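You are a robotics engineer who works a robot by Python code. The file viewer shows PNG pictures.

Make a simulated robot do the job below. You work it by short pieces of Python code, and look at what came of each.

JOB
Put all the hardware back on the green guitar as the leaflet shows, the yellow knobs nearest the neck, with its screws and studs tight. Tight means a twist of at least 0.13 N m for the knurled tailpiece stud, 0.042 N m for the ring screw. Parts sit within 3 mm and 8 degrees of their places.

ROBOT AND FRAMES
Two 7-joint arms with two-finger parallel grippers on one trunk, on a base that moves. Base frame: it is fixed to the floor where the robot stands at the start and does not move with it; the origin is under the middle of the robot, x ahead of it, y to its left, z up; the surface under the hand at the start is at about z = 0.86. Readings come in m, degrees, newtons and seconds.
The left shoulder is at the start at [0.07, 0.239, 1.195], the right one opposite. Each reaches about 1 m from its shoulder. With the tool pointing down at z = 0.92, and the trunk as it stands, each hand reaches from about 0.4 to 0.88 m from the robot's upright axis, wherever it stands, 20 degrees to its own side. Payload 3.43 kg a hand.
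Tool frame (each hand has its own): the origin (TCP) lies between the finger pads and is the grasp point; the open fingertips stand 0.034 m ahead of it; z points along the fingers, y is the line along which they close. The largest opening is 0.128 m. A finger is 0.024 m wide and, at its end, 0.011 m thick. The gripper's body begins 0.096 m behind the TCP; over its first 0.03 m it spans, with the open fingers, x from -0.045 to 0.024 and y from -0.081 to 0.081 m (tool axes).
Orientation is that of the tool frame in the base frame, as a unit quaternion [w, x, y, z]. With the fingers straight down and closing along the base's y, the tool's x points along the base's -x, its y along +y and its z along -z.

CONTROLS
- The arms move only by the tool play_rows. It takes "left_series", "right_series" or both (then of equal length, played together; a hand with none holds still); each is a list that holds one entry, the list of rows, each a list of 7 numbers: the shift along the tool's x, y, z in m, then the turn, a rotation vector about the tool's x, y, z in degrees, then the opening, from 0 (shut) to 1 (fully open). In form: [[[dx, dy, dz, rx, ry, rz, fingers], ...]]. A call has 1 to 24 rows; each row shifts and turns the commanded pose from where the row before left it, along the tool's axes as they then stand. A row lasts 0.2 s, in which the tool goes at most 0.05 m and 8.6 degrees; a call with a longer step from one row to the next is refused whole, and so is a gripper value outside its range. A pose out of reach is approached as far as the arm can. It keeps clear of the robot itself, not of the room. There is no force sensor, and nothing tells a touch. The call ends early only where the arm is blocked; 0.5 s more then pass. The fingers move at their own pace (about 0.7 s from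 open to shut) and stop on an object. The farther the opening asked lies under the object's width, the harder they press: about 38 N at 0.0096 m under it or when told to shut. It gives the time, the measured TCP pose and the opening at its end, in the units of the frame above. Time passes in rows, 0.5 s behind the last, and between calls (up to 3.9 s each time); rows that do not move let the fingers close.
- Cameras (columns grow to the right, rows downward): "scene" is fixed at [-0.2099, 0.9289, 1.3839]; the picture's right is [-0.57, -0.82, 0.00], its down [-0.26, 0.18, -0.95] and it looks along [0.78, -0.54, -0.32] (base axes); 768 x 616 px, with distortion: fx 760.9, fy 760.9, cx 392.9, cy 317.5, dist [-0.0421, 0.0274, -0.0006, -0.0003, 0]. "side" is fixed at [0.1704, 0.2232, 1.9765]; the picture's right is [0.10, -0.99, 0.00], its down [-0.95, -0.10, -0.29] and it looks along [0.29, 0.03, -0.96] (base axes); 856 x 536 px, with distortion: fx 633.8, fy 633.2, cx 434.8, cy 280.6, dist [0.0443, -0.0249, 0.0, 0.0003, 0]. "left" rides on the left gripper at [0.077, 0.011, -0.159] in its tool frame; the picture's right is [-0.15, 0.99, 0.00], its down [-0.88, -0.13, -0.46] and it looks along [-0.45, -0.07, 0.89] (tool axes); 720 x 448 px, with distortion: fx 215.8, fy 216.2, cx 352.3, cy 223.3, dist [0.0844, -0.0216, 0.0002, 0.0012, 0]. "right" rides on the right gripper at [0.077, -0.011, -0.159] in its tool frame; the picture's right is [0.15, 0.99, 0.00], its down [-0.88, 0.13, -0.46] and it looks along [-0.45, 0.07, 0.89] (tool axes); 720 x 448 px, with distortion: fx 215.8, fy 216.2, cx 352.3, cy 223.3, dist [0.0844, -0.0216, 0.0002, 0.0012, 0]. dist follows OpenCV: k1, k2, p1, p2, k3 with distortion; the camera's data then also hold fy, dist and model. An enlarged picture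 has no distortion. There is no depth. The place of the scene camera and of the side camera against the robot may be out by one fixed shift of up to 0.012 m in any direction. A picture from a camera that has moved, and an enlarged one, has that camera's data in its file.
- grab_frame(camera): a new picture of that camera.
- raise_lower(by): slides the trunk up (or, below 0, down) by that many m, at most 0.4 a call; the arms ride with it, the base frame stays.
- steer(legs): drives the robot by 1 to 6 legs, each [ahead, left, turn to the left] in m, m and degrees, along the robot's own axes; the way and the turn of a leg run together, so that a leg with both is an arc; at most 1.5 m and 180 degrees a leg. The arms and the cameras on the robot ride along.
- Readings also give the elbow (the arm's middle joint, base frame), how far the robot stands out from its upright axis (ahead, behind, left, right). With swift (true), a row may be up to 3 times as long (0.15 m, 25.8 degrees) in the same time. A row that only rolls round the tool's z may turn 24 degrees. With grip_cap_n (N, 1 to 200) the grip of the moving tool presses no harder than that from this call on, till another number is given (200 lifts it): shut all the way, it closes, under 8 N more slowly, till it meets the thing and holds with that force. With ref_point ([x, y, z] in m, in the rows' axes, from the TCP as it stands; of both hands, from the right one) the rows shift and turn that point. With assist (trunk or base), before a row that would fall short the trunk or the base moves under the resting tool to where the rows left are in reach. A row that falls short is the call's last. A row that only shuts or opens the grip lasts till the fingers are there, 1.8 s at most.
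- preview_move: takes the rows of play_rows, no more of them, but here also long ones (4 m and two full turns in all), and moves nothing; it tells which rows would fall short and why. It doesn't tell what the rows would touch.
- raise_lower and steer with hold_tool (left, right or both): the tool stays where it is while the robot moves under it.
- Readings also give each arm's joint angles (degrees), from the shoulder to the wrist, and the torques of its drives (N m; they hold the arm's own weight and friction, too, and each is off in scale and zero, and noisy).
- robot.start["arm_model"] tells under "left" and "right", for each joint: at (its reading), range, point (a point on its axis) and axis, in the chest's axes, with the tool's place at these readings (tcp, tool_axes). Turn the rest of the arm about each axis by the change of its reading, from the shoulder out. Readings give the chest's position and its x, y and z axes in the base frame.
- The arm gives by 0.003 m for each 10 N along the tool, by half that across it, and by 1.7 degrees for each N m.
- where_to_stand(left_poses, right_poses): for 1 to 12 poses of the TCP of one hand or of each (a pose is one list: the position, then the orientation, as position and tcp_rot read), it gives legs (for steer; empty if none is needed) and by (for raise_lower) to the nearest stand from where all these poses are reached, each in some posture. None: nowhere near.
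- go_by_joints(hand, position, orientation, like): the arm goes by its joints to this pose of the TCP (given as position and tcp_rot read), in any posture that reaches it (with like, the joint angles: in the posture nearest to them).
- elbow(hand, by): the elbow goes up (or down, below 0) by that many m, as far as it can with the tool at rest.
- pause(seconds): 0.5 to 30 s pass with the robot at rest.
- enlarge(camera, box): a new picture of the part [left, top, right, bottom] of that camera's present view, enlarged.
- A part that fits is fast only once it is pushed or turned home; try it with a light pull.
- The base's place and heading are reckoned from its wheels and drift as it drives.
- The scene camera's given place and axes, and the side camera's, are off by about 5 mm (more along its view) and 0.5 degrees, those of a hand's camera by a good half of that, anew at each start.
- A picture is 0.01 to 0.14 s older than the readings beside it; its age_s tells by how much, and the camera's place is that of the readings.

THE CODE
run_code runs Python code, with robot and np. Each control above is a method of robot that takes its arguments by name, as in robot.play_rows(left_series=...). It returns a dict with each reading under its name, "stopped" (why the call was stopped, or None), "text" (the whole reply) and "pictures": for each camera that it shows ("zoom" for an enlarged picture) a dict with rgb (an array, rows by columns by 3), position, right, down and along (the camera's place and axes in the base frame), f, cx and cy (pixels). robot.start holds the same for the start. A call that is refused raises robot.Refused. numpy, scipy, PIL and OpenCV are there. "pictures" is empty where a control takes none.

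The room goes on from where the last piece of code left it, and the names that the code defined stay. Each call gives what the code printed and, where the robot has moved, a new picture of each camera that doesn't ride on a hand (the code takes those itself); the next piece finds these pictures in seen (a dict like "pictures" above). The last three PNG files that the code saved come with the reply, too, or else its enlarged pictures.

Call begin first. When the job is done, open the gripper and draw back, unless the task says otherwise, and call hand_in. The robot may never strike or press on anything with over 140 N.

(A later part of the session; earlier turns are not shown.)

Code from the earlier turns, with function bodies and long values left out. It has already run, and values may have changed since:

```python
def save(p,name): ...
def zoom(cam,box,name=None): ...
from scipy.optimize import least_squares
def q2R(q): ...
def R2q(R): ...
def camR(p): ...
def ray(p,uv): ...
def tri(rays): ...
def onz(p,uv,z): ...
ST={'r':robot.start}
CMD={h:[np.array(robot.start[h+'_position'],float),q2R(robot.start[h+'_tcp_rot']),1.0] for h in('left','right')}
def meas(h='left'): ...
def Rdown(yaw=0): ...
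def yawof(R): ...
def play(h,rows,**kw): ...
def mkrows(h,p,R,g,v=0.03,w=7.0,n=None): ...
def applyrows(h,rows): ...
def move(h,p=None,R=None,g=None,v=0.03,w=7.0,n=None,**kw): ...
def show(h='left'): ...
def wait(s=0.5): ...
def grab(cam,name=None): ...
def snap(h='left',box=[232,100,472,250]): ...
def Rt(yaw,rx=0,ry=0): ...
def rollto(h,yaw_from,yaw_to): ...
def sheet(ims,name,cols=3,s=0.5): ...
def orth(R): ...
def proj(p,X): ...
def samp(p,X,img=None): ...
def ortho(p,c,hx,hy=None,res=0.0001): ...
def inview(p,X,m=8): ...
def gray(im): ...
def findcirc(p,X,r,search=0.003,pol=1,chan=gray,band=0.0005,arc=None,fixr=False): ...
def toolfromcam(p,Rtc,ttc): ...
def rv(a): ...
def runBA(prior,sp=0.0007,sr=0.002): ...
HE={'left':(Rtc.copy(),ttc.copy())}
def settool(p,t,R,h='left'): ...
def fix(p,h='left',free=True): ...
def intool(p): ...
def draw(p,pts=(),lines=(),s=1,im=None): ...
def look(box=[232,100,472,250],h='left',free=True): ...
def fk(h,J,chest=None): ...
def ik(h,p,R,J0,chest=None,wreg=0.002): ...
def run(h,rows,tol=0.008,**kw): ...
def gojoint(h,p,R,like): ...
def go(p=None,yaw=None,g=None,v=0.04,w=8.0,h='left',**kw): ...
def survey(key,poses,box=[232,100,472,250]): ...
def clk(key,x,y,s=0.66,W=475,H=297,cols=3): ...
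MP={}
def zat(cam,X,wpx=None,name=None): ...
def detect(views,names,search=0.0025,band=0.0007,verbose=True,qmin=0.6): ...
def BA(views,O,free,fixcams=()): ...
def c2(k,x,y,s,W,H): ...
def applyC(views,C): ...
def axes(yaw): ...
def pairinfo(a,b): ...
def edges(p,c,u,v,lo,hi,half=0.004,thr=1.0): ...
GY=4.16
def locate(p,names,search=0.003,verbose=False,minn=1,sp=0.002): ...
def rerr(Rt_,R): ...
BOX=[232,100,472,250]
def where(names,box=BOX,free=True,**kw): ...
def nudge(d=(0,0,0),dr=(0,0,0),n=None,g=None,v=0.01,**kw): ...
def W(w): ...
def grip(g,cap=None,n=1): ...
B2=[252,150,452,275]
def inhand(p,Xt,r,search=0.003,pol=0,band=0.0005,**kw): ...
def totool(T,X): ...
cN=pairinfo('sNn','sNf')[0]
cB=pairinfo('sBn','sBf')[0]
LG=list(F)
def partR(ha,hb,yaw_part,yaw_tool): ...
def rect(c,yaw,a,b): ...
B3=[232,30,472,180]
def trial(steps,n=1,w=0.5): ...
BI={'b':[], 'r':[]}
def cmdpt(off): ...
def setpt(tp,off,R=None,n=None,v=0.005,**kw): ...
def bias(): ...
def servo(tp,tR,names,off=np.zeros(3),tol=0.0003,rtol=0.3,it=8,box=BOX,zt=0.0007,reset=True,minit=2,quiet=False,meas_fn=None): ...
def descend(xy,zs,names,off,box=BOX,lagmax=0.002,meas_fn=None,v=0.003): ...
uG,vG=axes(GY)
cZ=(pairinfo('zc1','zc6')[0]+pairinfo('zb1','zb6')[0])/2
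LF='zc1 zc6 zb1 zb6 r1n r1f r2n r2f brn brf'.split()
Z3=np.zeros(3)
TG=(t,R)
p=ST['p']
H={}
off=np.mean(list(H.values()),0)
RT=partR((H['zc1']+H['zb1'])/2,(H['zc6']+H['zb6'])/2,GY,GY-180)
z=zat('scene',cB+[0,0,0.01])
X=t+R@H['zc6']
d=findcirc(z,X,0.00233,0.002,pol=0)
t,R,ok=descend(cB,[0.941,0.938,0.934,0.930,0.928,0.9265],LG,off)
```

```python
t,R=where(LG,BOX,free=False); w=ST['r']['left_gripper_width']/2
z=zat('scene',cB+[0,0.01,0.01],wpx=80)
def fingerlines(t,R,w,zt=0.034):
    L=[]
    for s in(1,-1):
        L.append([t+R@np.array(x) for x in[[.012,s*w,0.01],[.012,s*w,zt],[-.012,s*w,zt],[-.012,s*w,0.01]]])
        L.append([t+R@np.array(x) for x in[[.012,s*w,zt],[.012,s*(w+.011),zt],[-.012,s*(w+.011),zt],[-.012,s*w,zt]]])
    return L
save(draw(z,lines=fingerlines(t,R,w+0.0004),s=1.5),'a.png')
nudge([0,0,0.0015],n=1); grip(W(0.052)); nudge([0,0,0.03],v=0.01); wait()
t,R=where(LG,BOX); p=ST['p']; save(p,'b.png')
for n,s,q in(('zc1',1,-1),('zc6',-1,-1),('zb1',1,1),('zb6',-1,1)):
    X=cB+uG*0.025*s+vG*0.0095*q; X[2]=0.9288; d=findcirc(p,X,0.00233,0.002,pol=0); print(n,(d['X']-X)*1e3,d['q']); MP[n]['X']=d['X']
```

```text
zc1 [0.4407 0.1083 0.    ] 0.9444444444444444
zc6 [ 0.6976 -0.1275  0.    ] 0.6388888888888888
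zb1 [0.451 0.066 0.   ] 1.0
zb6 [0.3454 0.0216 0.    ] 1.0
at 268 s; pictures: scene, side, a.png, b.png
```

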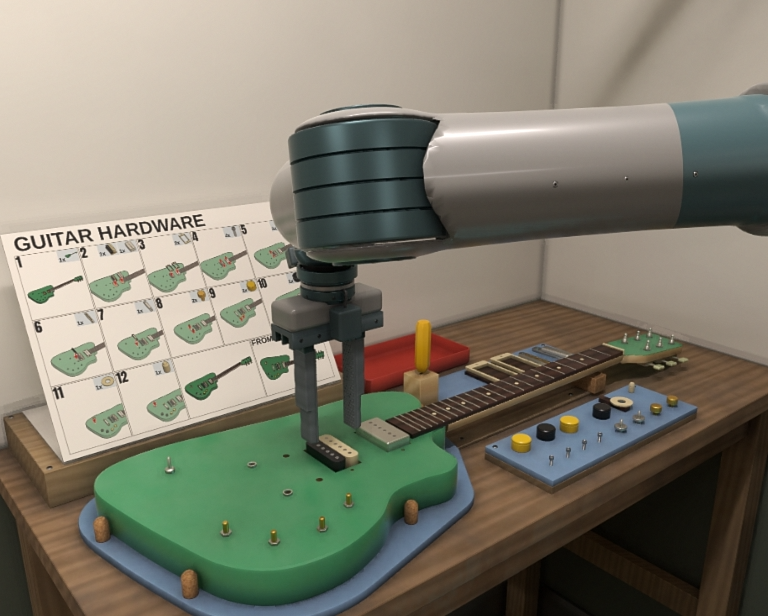

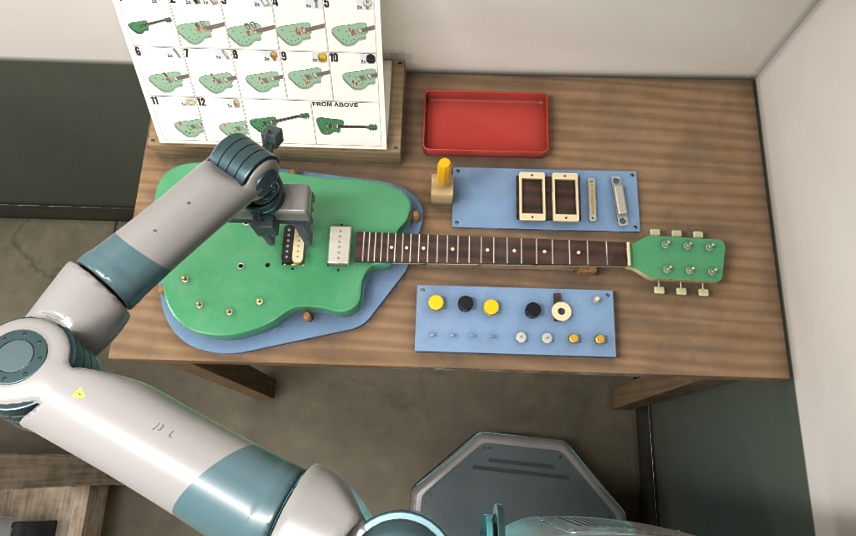

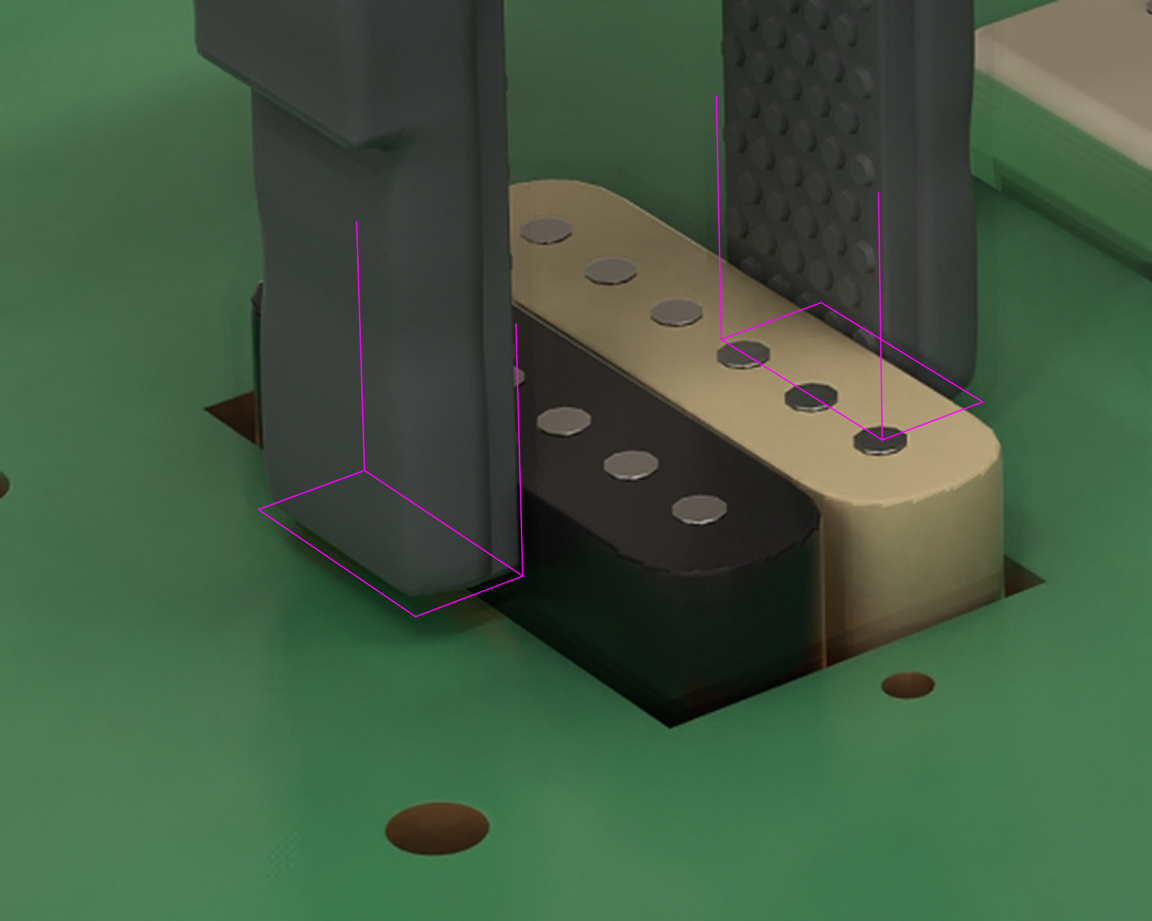

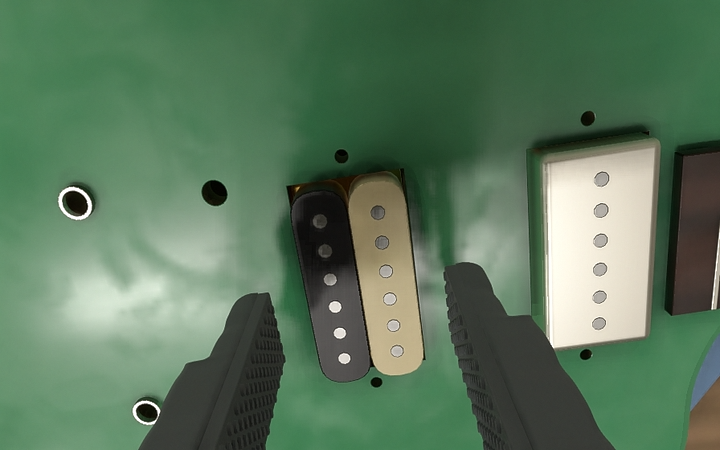

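```python
TIP=0.0337
def pickring(a,b,LM):
    c,yw,_=pairinfo(a,b)
    go([0.53,0.40,1.06],GY-90,g=W(0.109)); go([0.57,c[1]+0.03,1.06]); go([c[0],c[1],1.02]); go([c[0],c[1],0.935],v=0.025); wait()
    servo([c[0],c[1],0.925],Rdown(yw-90),LM,tol=0.0006,it=4,minit=3,box=B2w)
    servo([c[0],c[1],0.9103],Rdown(yw-90),LM,tol=0.0007,zt=0.0004,it=6,minit=2,box=B2w,reset=False)
    return c
B2w=[242,140,462,277]
LF='r1n r1f r2n r2f brn brf'.split()
c=pickring('r1n','r1f',LF); save(ST['p'],'a.png')
print(grip(0,20))
t,R=where(LF[2:],B2w); TG=(t,R); print(t,ST['p']['used']); save(ST['p'],'b.png')
H={}
for n in('r1n','r1f'):
    X=totool(TG,MP[n]['X']); d=inhand(ST['p'],X,MP[n]['r']); H[n]=d['X']; print(n,X*1e3,d['X']*1e3,d['q'],d['r'])
```

```text
servo 0 e [ 0.76  0.72 -9.64] rot [-0.1   0.03  0.14] b [-0.76 -0.72 -0.36] 4 0.18
  servo 1 e [ 0.7  -0.25  0.17] rot [-0.03 -0.06  0.14] b [-1.46 -0.47 -0.53] 4 0.1
  servo 2 e [ 1.11 -0.35 -0.58] rot [-0.04 -0.14  0.16] b [-2.22 -0.24  0.13] 4 0.11
  servo 3 e [ 0.28 -0.49 -0.35] rot [-0.17 -0.12  0.19] b [-1.75  0.02  0.1 ] 4 0.22
  servo 0 e [  0.28  -0.49 -15.04] rot [-0.17 -0.12  0.19] b [-1.76  0.02  0.09] 4 0.21
  servo 1 e [-0.12 -0.51 -1.  ] rot [-0.11 -0.04 -0.36] b [-1.43  0.16  0.83] 4 0.22
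  servo 2 e [-0.4   0.09 -0.71] rot [-0.1  -0.13 -0.41] b [-1.13 -0.34  0.74] 4 0.08
  servo 3 e [ 0.66 -0.05  0.46] rot [ 0.11  0.08 -0.05] b [-2.11 -0.21 -0.31] 4 0.09
  servo 4 e [ 0.07 -0.19  0.28] rot [ 0.18  0.06 -0.03] b [-1.76  0.01 -0.12] 4 0.13
0.0977
[0.6766 0.0896 0.9105] ['r2n', 'r2f']
r1n [ -0.3617 -42.945   29.8846] [ -0.9433 -42.5833  29.8846] 1.0 0.0024616601235694156
r1f [-0.4127 42.0835 29.7361] [-0.8987 42.7259 29.7361] 0.9444444444444444 0.0024577885655888095
at 289 s; pictures: scene, side, a.png, b.png
```

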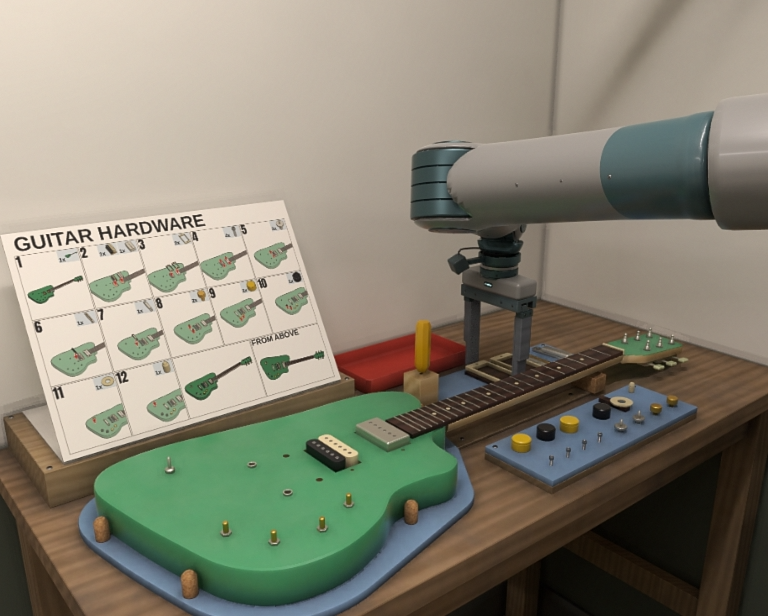

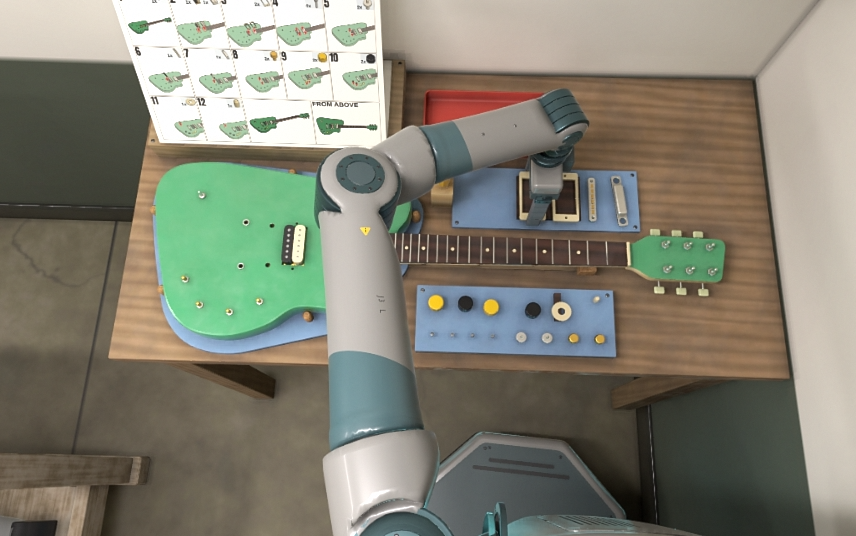

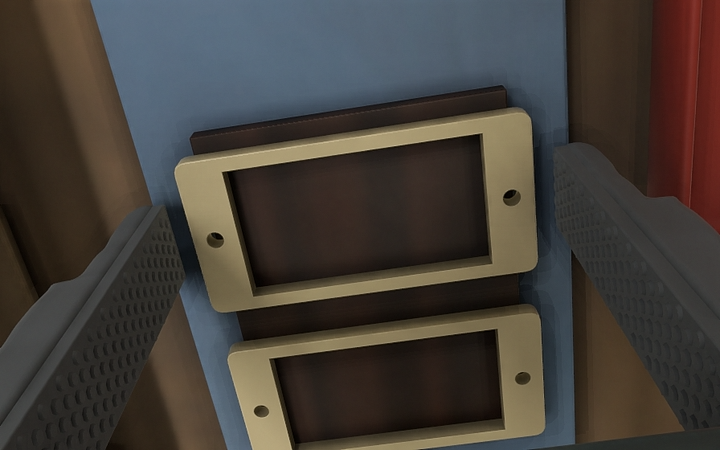

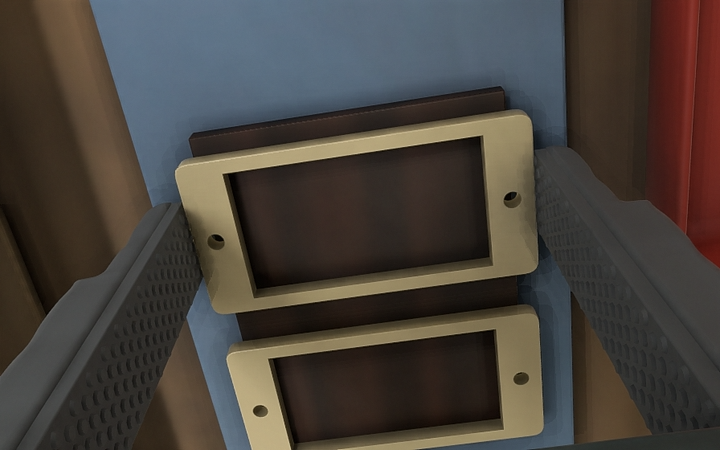

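```python
def pairfix(p,ha,hb,r,L):
    a=inhand(p,ha,r); b=inhand(p,hb,r); o=HE['left'][1]; s=L/np.linalg.norm(a['X']-b['X'])
    return o+(a['X']-o)*s,o+(b['X']-o)*s,(a['q'],b['q'])
def stereo(p,z,Xt,r,search=0.002,**kw):
    """point on the held part from hand picture p (located) and fixed picture z"""
    t,R=p['T']; X=t+R@Xt; a=findcirc(p,X,r,search,pol=0,**kw); b=findcirc(z,X,r,search,pol=0,**kw)
    Y,e=tri([ray(p,a['uv']),ray(z,b['uv'])]); return totool(p['T'],Y),round(e[0]*1e3,2),round(a['q'],2),round(b['q'],2)
def carry(c,zt,yaw=None):
    nudge([0,0,0.015],v=0.005); p=CMD['left'][0]; go([p[0],p[1],1.02],v=0.03); go([min(p[0],0.55),p[1]+0.03,1.02]); go([c[0],c[1],1.02],yaw); go([c[0],c[1],zt],v=0.02); wait()
carry(cN,0.975)
B4=[232,95,472,245]
LG2=LG+['zc1','zb1','zb6']
t,R=where(LG2,B4); p=ST['p']; print(t,p['used'],p['resid'])
ha,hb,q=pairfix(p,H['r1n'],H['r1f'],0.0024,0.08503); print(ha*1e3,hb*1e3,q)
z=zat('scene',cN+[0,0,0.02],name='b.png'); save(p,'a.png')
for h in(ha,hb):
    try: print(stereo(p,z,h,0.0024))
    except Exception as e: print(e)
```

```text
[0.5238 0.4265 0.9742] ['sBn', 'sBf', 'zc1', 'zb6'] 0.09929386822068409
[ -0.6788 -42.3944  29.3603] [-0.6572 42.6354 29.2121] (np.float64(1.0), np.float64(1.0))
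(array([ 0.0006, -0.0417,  0.0286]), np.float64(1.01), np.float64(1.0), np.float64(0.33))
(array([-0.0006,  0.0426,  0.0292]), np.float64(0.0), np.float64(1.0), np.float64(0.97))
at 298 s; pictures: scene, side, b.png, a.png
```

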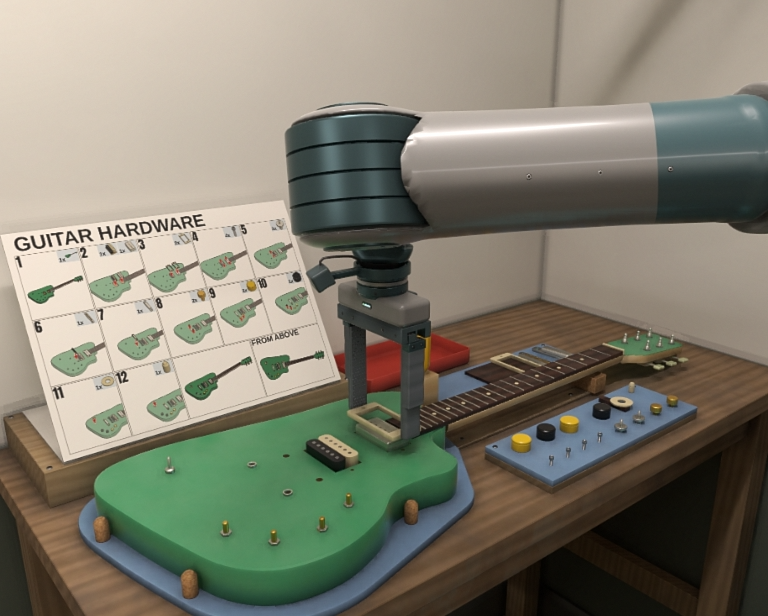

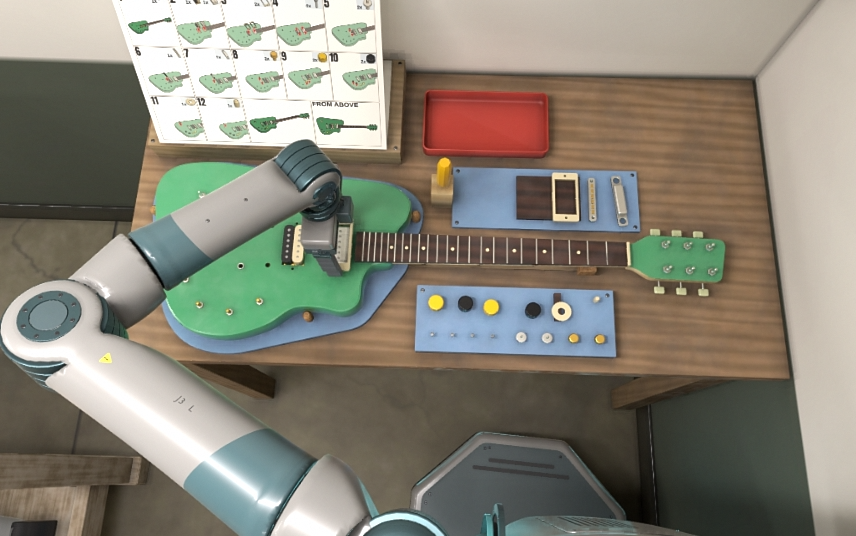

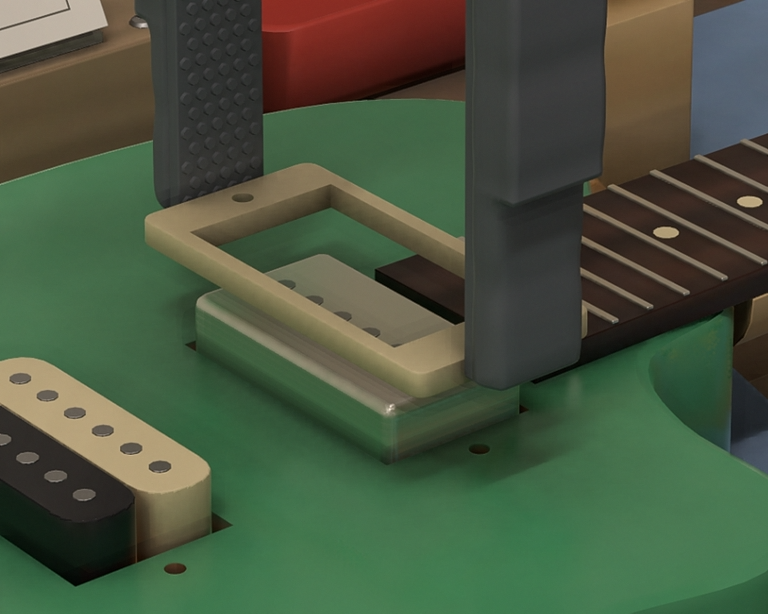

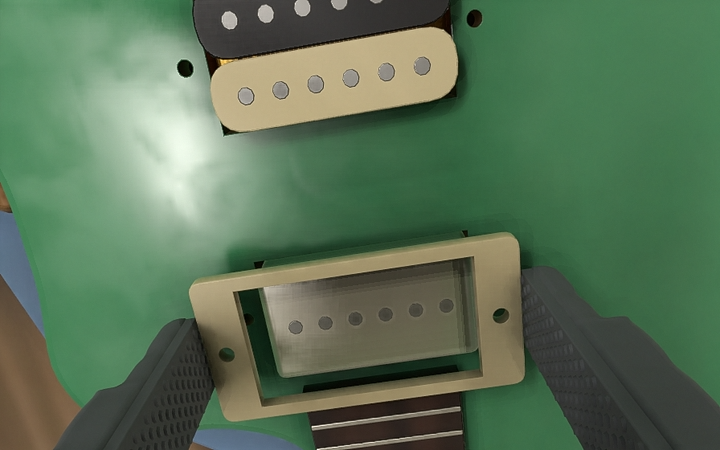

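```python
off=(ha+hb)/2; RT=partR(ha,hb,GY,GY-90)
cP=(MP['c1']['X']+MP['c6']['X'])/2; print((cP-cN)*1e3)
B4=[232,65,472,215]
tgt=cN+(cP-cN)*0.7
servo([tgt[0],tgt[1],0.9365],RT,LG2,off,box=B4,minit=5,it=8,tol=0.0004)
t,R,ok=descend(tgt,[0.933,0.930,0.927],LG2,off,B4)
if ok: t,R=servo([cN[0],cN[1],0.9235],RT,LG2,off,box=B4,minit=1,it=8,tol=0.00025,reset=False)
save(look([252,130,452,255]),'a.png'); zat('scene',cN+[0,0,0.01],name='b.png');
```

```text
[ 0.6154 -0.6376 12.2449]
  servo 0 e [ 2.66 -0.15 -8.47] rot [ 0.2  -0.16 -0.  ] b [-2.45  0.45 -0.75] 5 0.37
  servo 1 e [ 0.32  0.5  -0.75] rot [-0.09  0.08 -0.02] b [-2.77 -0.05  0.  ] 5 0.43
  servo 2 e [-0.31  0.03 -0.57] rot [-0.03  0.06  0.04] b [-2.3   0.17  0.2 ] 5 0.42
  servo 3 e [-0.44 -0.11 -0.57] rot [-0.03  0.06  0.04] b [-2.07  0.3   0.39] 5 0.41
  servo 4 e [ 0.08 -0.1  -0.76] rot [-0.03  0.07  0.03] b [-2.47  0.31  0.72] 5 0.4
  servo 5 e [-0.03 -0.17 -0.8 ] rot [-0.03  0.07  0.03] b [-2.38  0.4   0.91] 5 0.43
  servo 6 e [-0.19 -1.01 -0.96] rot [ 0.01  0.09 -0.01] b [-2.22  1.25  1.08] 5 0.43
  servo 7 e [-0.52 -0.52  0.04] rot [-0.16  0.05 -0.  ] b [-1.86  0.92  0.23] 5 0.42
  z cmd 0.9330 act 0.9323 dev [ 0.79  0.31 -0.71] tilt [ 0.04  0.2  -0.23] w 0.0977 5
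  z cmd 0.9300 act 0.9298 dev [ 0.69 -0.4  -0.16] tilt [ 0.07  0.04 -0.17] w 0.0977 5
  z cmd 0.9270 act 0.9270 dev [ 0.01 -0.32 -0.01] tilt [ 0.11  0.1  -0.29] w 0.0977 5
  servo 0 e [-0.44  0.77 -3.48] rot [-0.14  0.15  0.06] b [-2.27  0.16  0.42] 5 0.53
  servo 1 e [-0.17  0.7   4.34] rot [-0.12  0.19 -0.02] b [-2.03 -0.18 -3.84] 7 6.02
  servo 2 e [-0.63  0.    2.83] rot [-0.04 -0.01 -0.08] b [-1.52  0.46 -3.  ] 7 5.38
  servo 3 e [-0.56 -0.35  3.31] rot [-0.12  0.01  0.02] b [-1.51  0.84 -4.04] 7 6.14
  servo 4 e [-0.05  0.11 -1.23] rot [-0.1  -0.    0.06] b [-1.86  0.46 -0.3 ] 6 9.99
  servo 5 e [ 0.41  0.13 -1.76] rot [-0.08  0.02  0.05] b [-2.25  0.31  0.01] 5 0.46
  servo 6 e [-0.36 -0.23 -1.66] rot [-0.1   0.    0.05] b [-1.55  0.57 -0.13] 6 9.35
  servo 7 e [-0.31 -0.28 -2.29] rot [-0.06  0.1   0.09] b [-1.48  0.69  0.4 ] 5 0.51
at 323 s; pictures: scene, side, a.png, b.png
```

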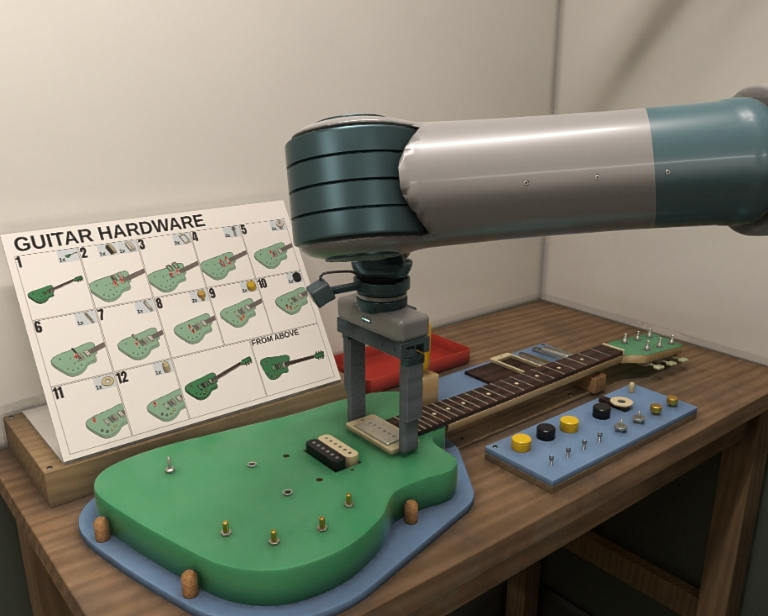

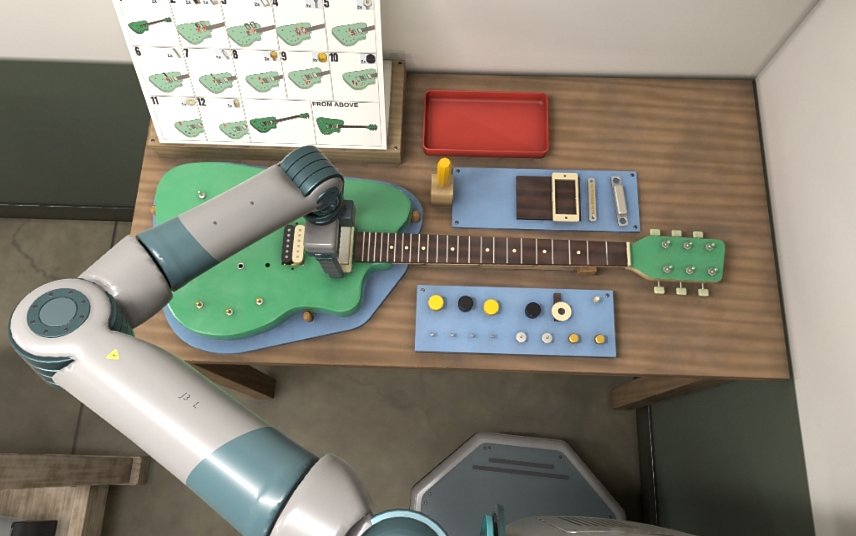

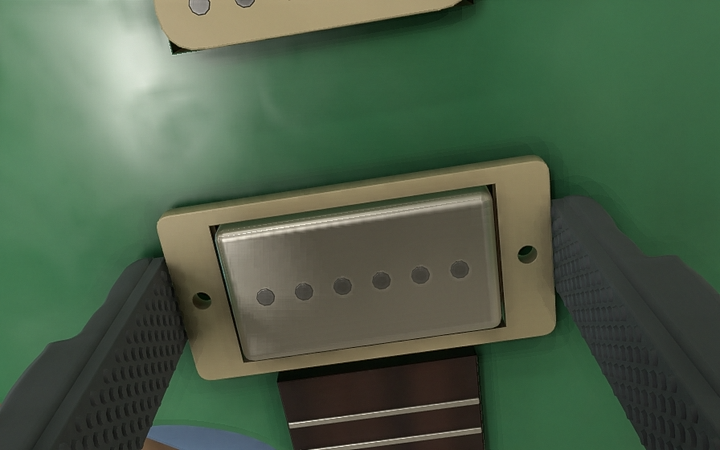

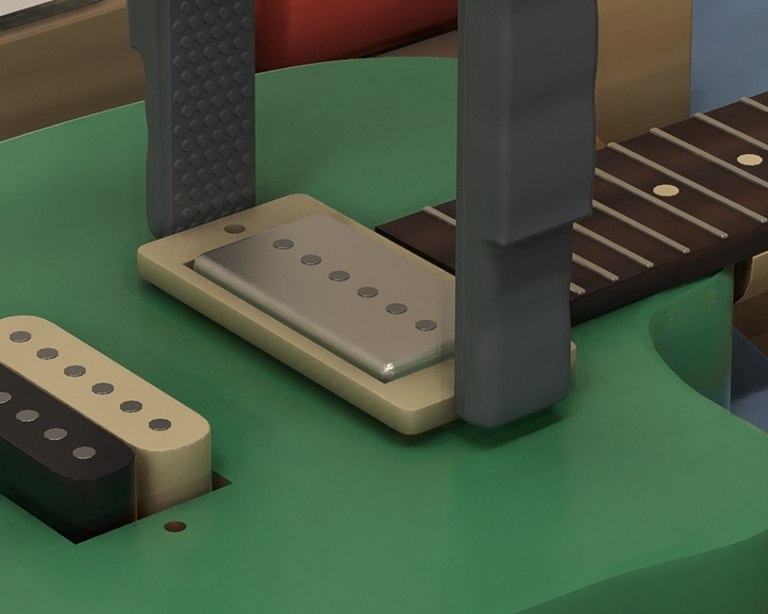

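```python
def locate(p,names,search=0.003,verbose=False,minn=1,sp=0.002):
    O=detect([p],names,search=search,band=0.0005,verbose=verbose,qmin=0.55)
    t0=p['position'].copy(); R0=camR(p)
    while True:
        if len(O)<minn: raise RuntimeError('no landmarks')
        def res(x):
            t=t0+x[:3]*1e-3; R=rv(x[3:]*1e-3)@R0; out=[]
            for k,n,uv,r in O:
                Y=(MP[n]['X']-t)@R; out+=list((Y[:2]/Y[2]*p['f']+[p['cx'],p['cy']]-uv)/0.25)
            return np.r_[out,x[:3]*1e-3/sp,x[3:]/0.5]
        so=least_squares(res,np.zeros(6),loss='soft_l1')
        e=np.abs(so.fun[:2*len(O)]).reshape(-1,2).max(1)*0.25
        if e.max()>1.2 and len(O)>2: O.pop(int(np.argmax(e)))
        else: break
    applyC([p],[(t0+so.x[:3]*1e-3,rv(so.x[3:]*1e-3)@R0)])
    p['used']=[o[1] for o in O]; p['resid']=float(e.max())
    return p['T']
LB=['sBn','sBf','pn','pf','bn','bf']
BI['b']=[b for b in BI['b'] if b[2]>-0.001]
def setdown(c,z,RT,LM,off,box,hover=0.0015,tol=0.0003,tries=5,press=0.0012):
    for k in range(tries):
        servo([c[0],c[1],z+hover],RT,LM,off,box=box,minit=1,it=3,tol=0.0004,reset=False,quiet=True)
        t,R,ok=descend(c,[z-press],LM,off,box)
        e=(t+R@off)-c
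        if np.linalg.norm(e[:2])<tol: break
        if k<tries-1:
            BI['b'].append(np.r_[(t+R@off-cmdpt(off))[:2],bias()[2]]); setpt(np.array([c[0],c[1],z+hover])-bias(),off); wait()
    return t,R
t,R=setdown(cN,0.9216,RT,LB,off,B3)
save(look([252,130,452,255]),'a.png'); zat('scene',cN+[0,0,0.01],name='b.png');
```

```text
servo 2 e [-0.31 -0.54 -0.42] rot [-0.03  0.09  0.02] b [-1.52  0.93  0.51] 3 0.2
  z cmd 0.9204 act 0.9225 dev [0.2  0.02 2.14] tilt [-0.04  0.24 -0.25] w 0.0977 3
  contact
at 327 s; pictures: scene, side, a.png, b.png
```

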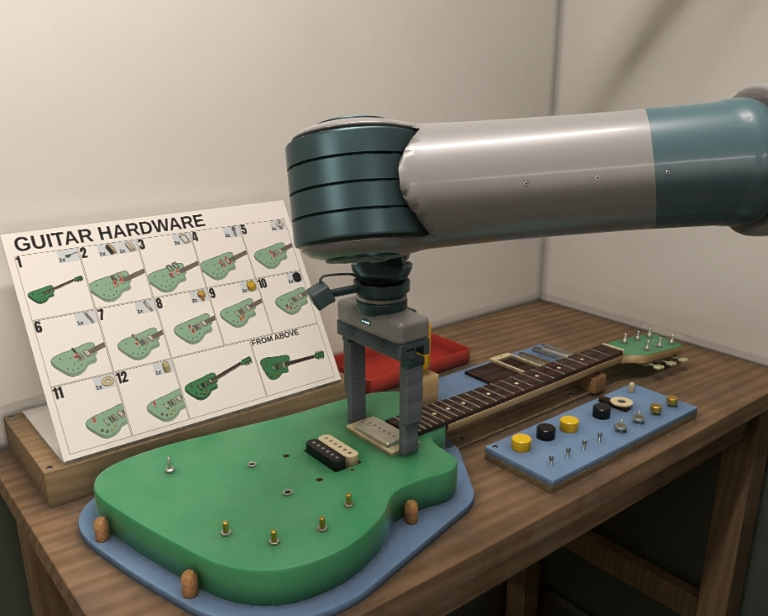

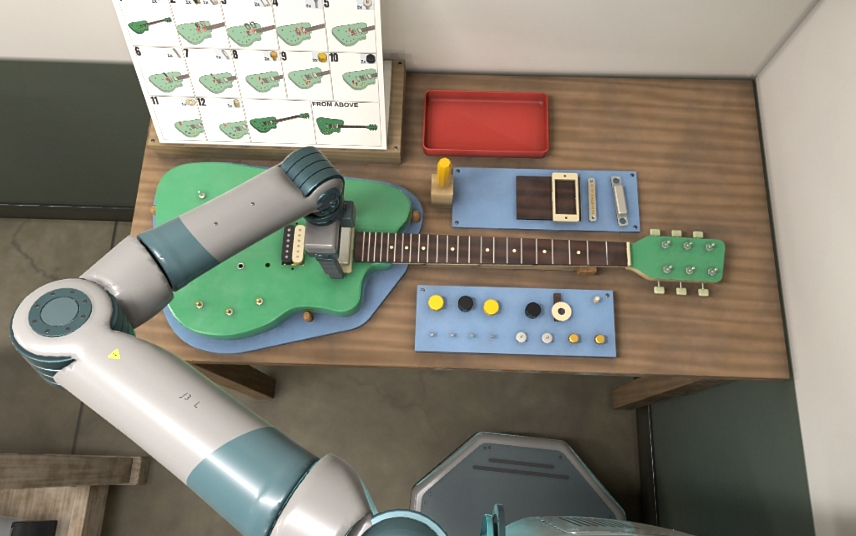

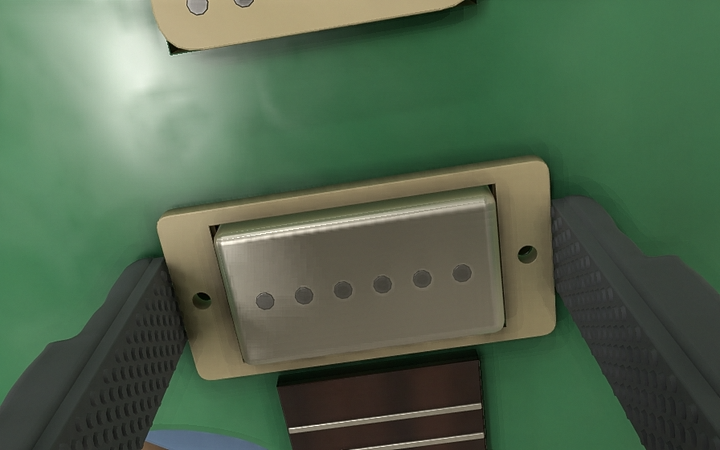

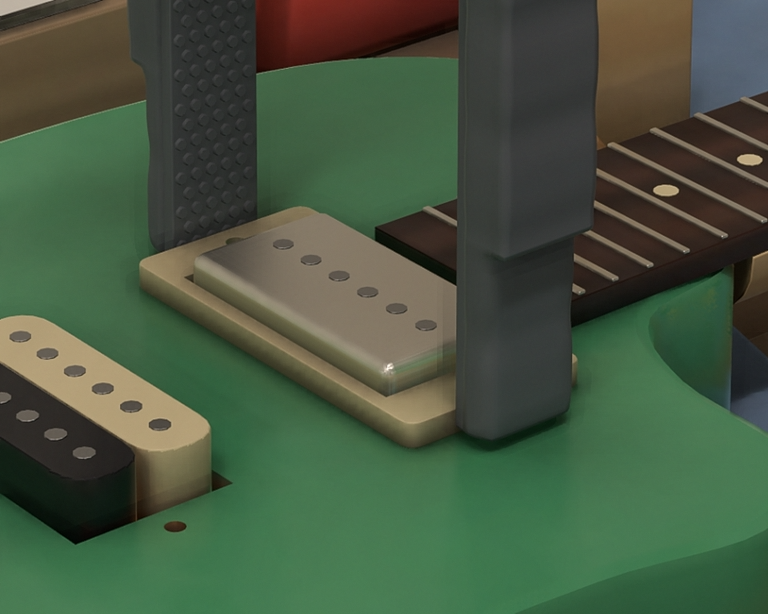

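```python
grip(W(0.106)); nudge([0,0,0.03],v=0.01); wait()
t,R=where(LB,[232,60,472,210]); p=ST['p']; save(p,'a.png')
for n,m in(('r1n','sNn'),('r1f','sNf')):
    X=MP[m]['X'].copy(); X[2]=0.9226; d=findcirc(p,X,0.0024,0.002,pol=0); print(n,(d['X']-X)*1e3,d['q']); MP[n]['X']=d['X']
LF='r2n r2f brn brf tpn tpf'.split()
c=pickring('r2n','r2f',LF)
print(grip(0,20))
t,R=where(LF[2:],B2w); TG=(t,R); print(t,ST['p']['used']); save(ST['p'],'b.png')
H={n:totool(TG,MP[n]['X']) for n in('r2n','r2f')}; print(H)
carry(cB,0.975)
LM=['pn','pf','bn','bf']
t,R=where(LM,B4); p=ST['p']; print(t,p['used'],p['resid'])
p=look(BOX); locate(p,LM)
ha,hb,q=pairfix(p,H['r2n'],H['r2f'],0.0024,0.08503); print(ha*1e3,hb*1e3,q)
z=zat('scene',cB+[0,0,0.02],name='c.png')
print(stereo(p,z,hb,0.0024))
```

```text
r1n [0.1687 0.1541 0.    ] 1.0
r1f [0.1005 0.0459 0.    ] 1.0
  servo 0 e [  1.52   0.68 -11.28] rot [-0.14  0.16  0.03] b [-1.52 -0.68  1.28] 5 0.15
  servo 1 e [ 0.74 -0.4   0.67] rot [-0.21  0.13  0.07] b [-2.26 -0.28  0.61] 5 0.25
  servo 2 e [ 0.25 -0.06  0.33] rot [-0.21  0.12  0.09] b [-2.14 -0.42  0.61] 5 0.2
  servo 0 e [  0.25  -0.06 -14.37] rot [-0.21  0.12  0.1 ] b [-2.14 -0.42  0.61] 5 0.2
  servo 1 e [ 0.24 -0.11  1.01] rot [ 0.22 -0.29  0.03] b [-2.22 -0.35 -0.18] 4 0.08
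  servo 2 e [ 0.19 -0.43  0.4 ] rot [ 0.25 -0.29 -0.01] b [-2.22 -0.    0.17] 4 0.11
  servo 3 e [0.68 0.31 0.67] rot [ 0.15 -0.33  0.11] b [-2.75 -0.66 -0.17] 4 0.23
  servo 4 e [0.23 0.41 1.11] rot [0.35 0.15 0.11] b [-2.41 -0.81 -0.72] 4 0.43
  servo 5 e [-0.34 -0.59  0.27] rot [0.31 0.18 0.03] b [-1.99  0.17 -0.22] 4 0.24
0.0976
[0.6811 0.0278 0.91  ] ['brn', 'brf']
{'r2n': array([-0.0005, -0.043 ,  0.0294]), 'r2f': array([-0.0004,  0.042 ,  0.0293])}
[0.5196 0.5045 0.9763] ['pn', 'pf', 'bn', 'bf'] 0.12308003338529261
[ -0.236  -42.4242  29.4003] [-0.1198 42.6056 29.2524] (np.float64(1.0), np.float64(1.0))
(array([-0.0001,  0.0426,  0.0293]), np.float64(0.02), np.float64(1.0), np.float64(0.93))
at 361 s; pictures: scene, side, a.png, b.png, c.png
```

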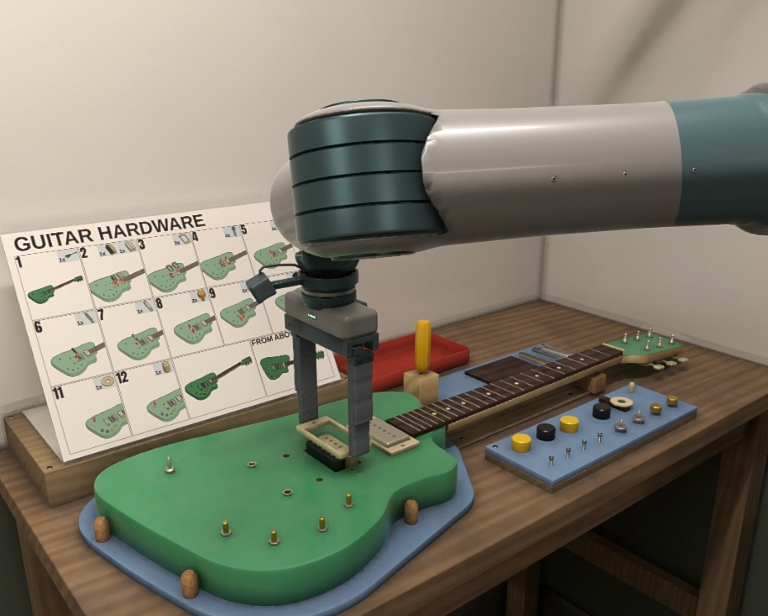

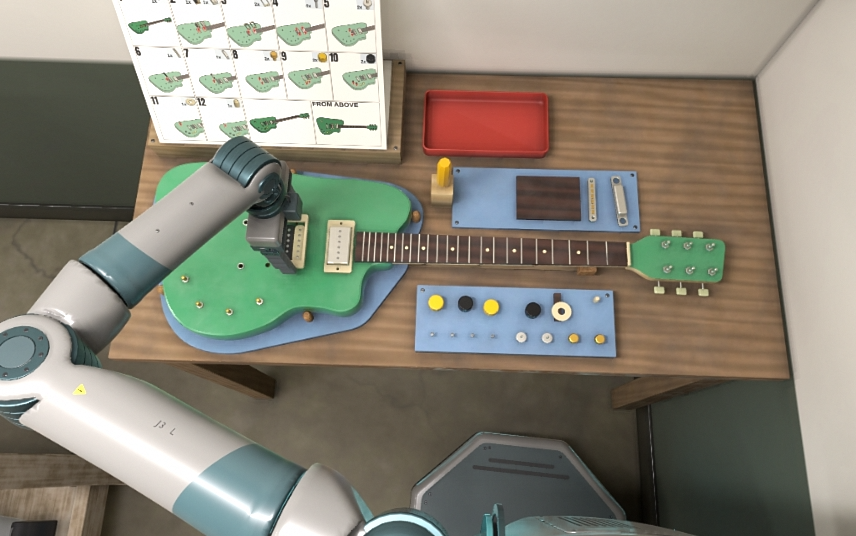

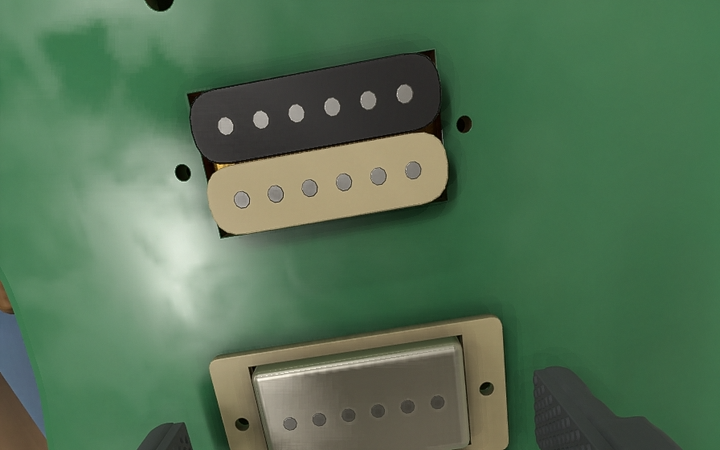

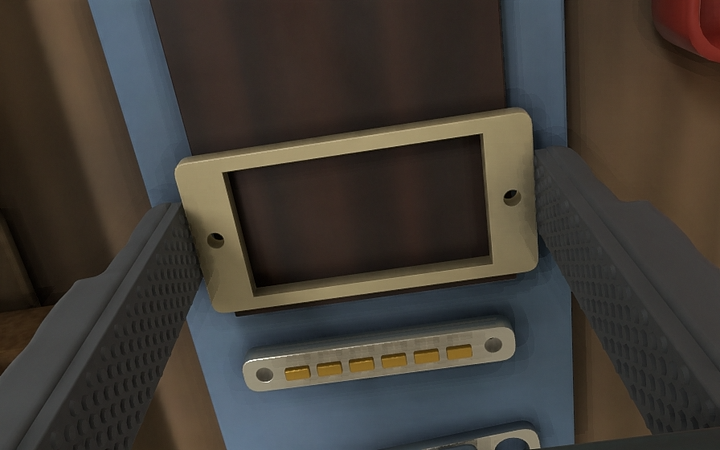

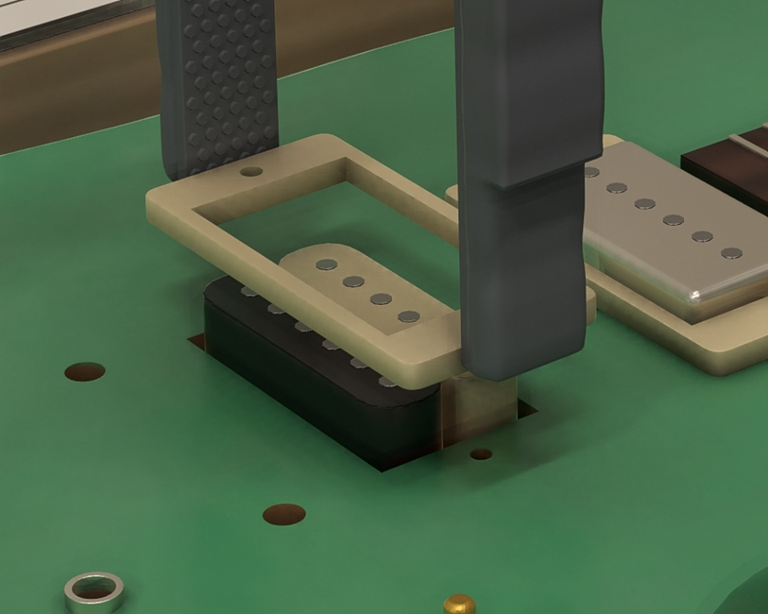

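```python
off=(ha+hb)/2; RT=partR(ha,hb,GY,GY-90)
tgt=cB+np.array([0.0003,0,0])
servo([tgt[0],tgt[1],0.9375],RT,LM,off,box=B4,minit=5,it=7,tol=0.0004)
t,R,ok=descend(tgt,[0.934,0.931,0.927],LM,off,B4)
if ok: t,R=setdown(cB,0.9226,RT,LM,off,B4)
print(rerr(RT,R))
save(look([252,130,452,255]),'a.png'); zat('scene',cB+[0,0,0.01],name='b.png');
```

```text
servo 0 e [ 0.91  1.74 -9.44] rot [ 0.38 -0.03  0.01] b [-0.79 -1.49  1.27] 4 0.14
  servo 1 e [-0.22 -0.67  0.26] rot [0.03 0.15 0.06] b [-0.57 -0.82  1.01] 4 0.18
  servo 2 e [ 0.24 -0.73  0.39] rot [-0.15  0.12 -0.05] b [-0.92 -0.42  0.75] 4 0.16
  servo 3 e [ 0.73 -0.81  0.34] rot [-0.14  0.12 -0.04] b [-1.49 -0.1   0.67] 4 0.17
  servo 4 e [-0.11 -0.59 -0.01] rot [-0.15  0.12 -0.04] b [-0.83 -0.12  0.93] 4 0.16
  servo 5 e [-0.07 -0.87  0.48] rot [-0.15  0.12 -0.04] b [-0.85  0.28  0.45] 4 0.15
  servo 6 e [0.22 0.51 0.31] rot [-0.09  0.17 -0.02] b [-1.13 -0.96  0.54] 4 0.07
  z cmd 0.9340 act 0.9333 dev [ 0.09  0.11 -0.71] tilt [-0.22  0.04 -0.11] w 0.0976 4
  z cmd 0.9310 act 0.9297 dev [-0.86  0.02 -1.3 ] tilt [-0.13 -0.03 -0.14] w 0.0976 4
  z cmd 0.9270 act 0.9258 dev [-0.7  -0.5  -1.16] tilt [-0.2  -0.05 -0.19] w 0.0976 4
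  servo 2 e [-0.47 -0.5   0.13] rot [-0.13  0.14 -0.01] b [-0.74  0.17  0.16] 4 0.08
  z cmd 0.9214 act 0.9225 dev [ 0.33 -0.12  1.12] tilt [-0.05 -0.   -0.12] w 0.0976 4
  servo 2 e [ 0.56 -0.14 -0.86] rot [0.01 0.16 0.02] b [-1.53 -0.09  1.  ] 4 0.17
  z cmd 0.9214 act 0.9226 dev [-0.43  0.09  1.17] tilt [-0.21 -0.05 -0.1 ] w 0.0976 4
  servo 0 e [-0.17 -0.29  0.02] rot [-0.09  0.21 -0.05] b [-0.79  0.22  0.49] 4 0.09
  z cmd 0.9214 act 0.9225 dev [-0.31  0.75  1.14] tilt [-0.14  0.01 -0.11] w 0.0976 4
  servo 2 e [-0.21  0.26  0.63] rot [-0.07  0.18  0.04] b [-1.04  0.03  0.11] 4 0.16
  z cmd 0.9214 act 0.9225 dev [-0.51 -0.68  1.11] tilt [-0.16 -0.16 -0.12] w 0.0976 4
  servo 1 e [0.17 0.16 0.09] rot [0.09 0.05 0.05] b [-1.45  0.01  0.57] 4 0.16
  z cmd 0.9214 act 0.9224 dev [ 0.57 -0.29  1.02] tilt [-0.11 -0.2  -0.16] w 0.0976 4
[0.0342 0.07   0.0622]
at 396 s; pictures: scene, side, a.png, b.png
```

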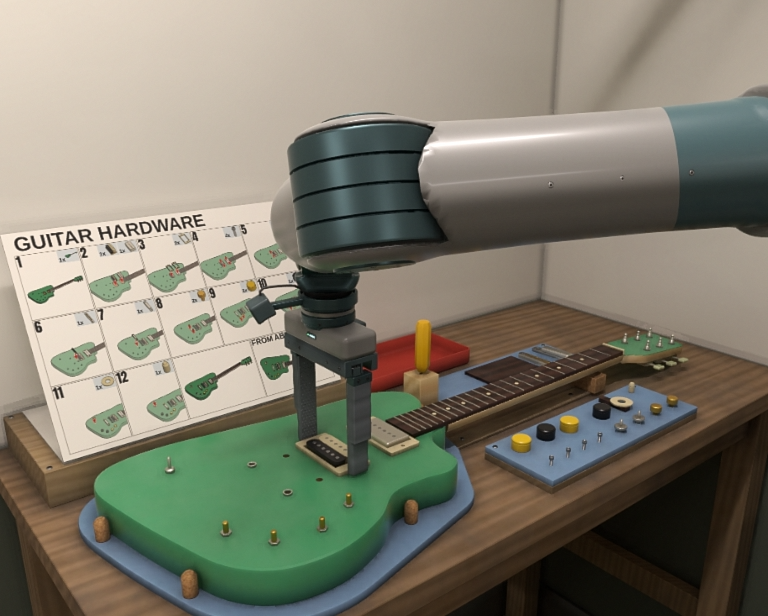

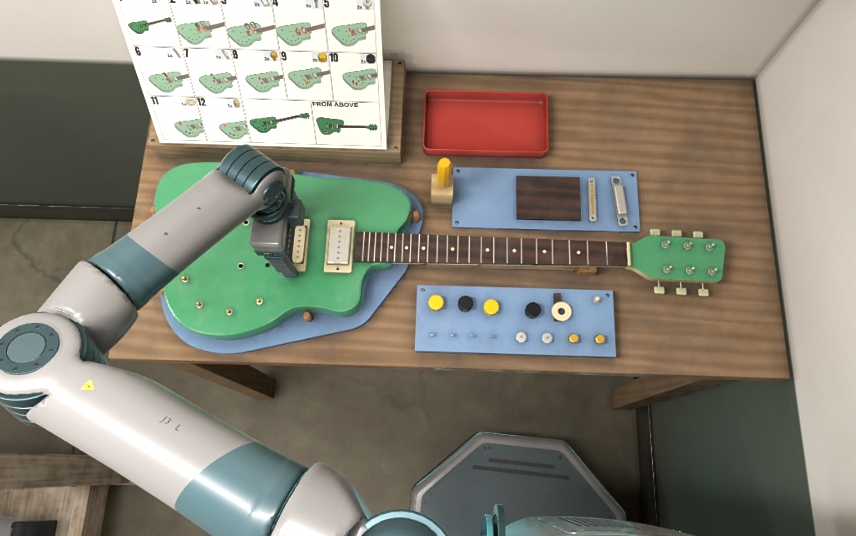

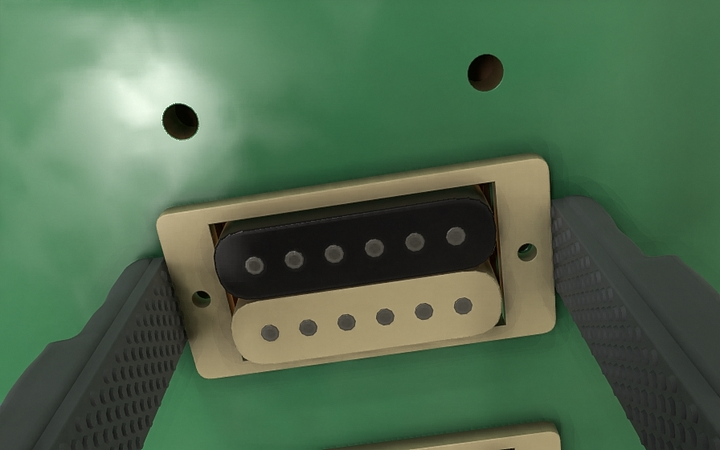

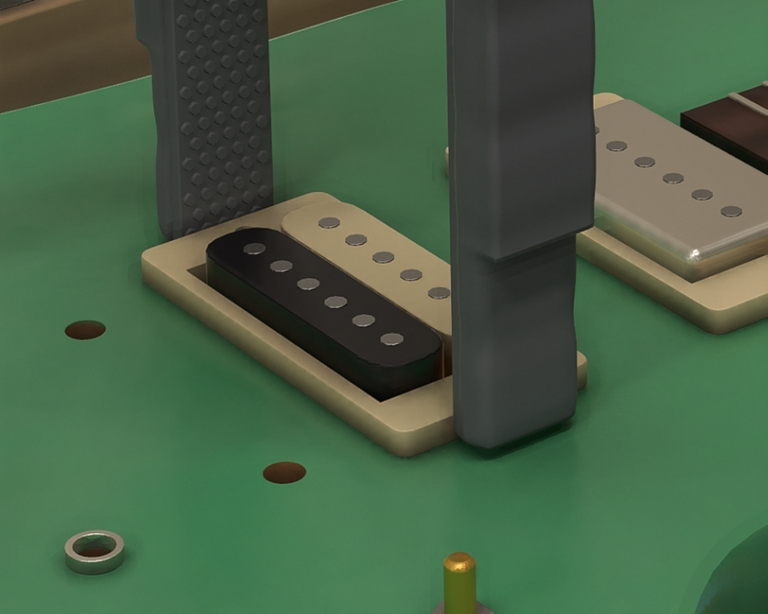

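```python
def slide(c,LM,off,box,tol=0.0002,it=12,gain=0.7):
    for i in range(it):
        t,R=where(LM,box,free=False); a=t+R@off; e=np.array(c)-a; e[2]=0
        print('  slide',(e*1e3).round(2),'z',round(a[2],4),'cmd-act',((cmdpt(off)-a)*1e3).round(2))
        if np.linalg.norm(e)<tol or i==it-1: break
        nudge(e*gain,n=1); wait()
    return t,R
t,R=slide(cB,LM,off,B4)
```

```text
slide [-0.57  0.29  0.  ] z 0.9224 cmd-act [ 0.74  0.24 -1.68]
  slide [-0.28  0.48  0.  ] z 0.9224 cmd-act [ 0.64  0.63 -1.67]
  slide [ 0.11 -0.12  0.  ] z 0.9225 cmd-act [ 0.83  0.36 -1.72]
at 398 s; pictures: scene, side, 783_zoom.png, 786_zoom.png, 789_zoom.png
```

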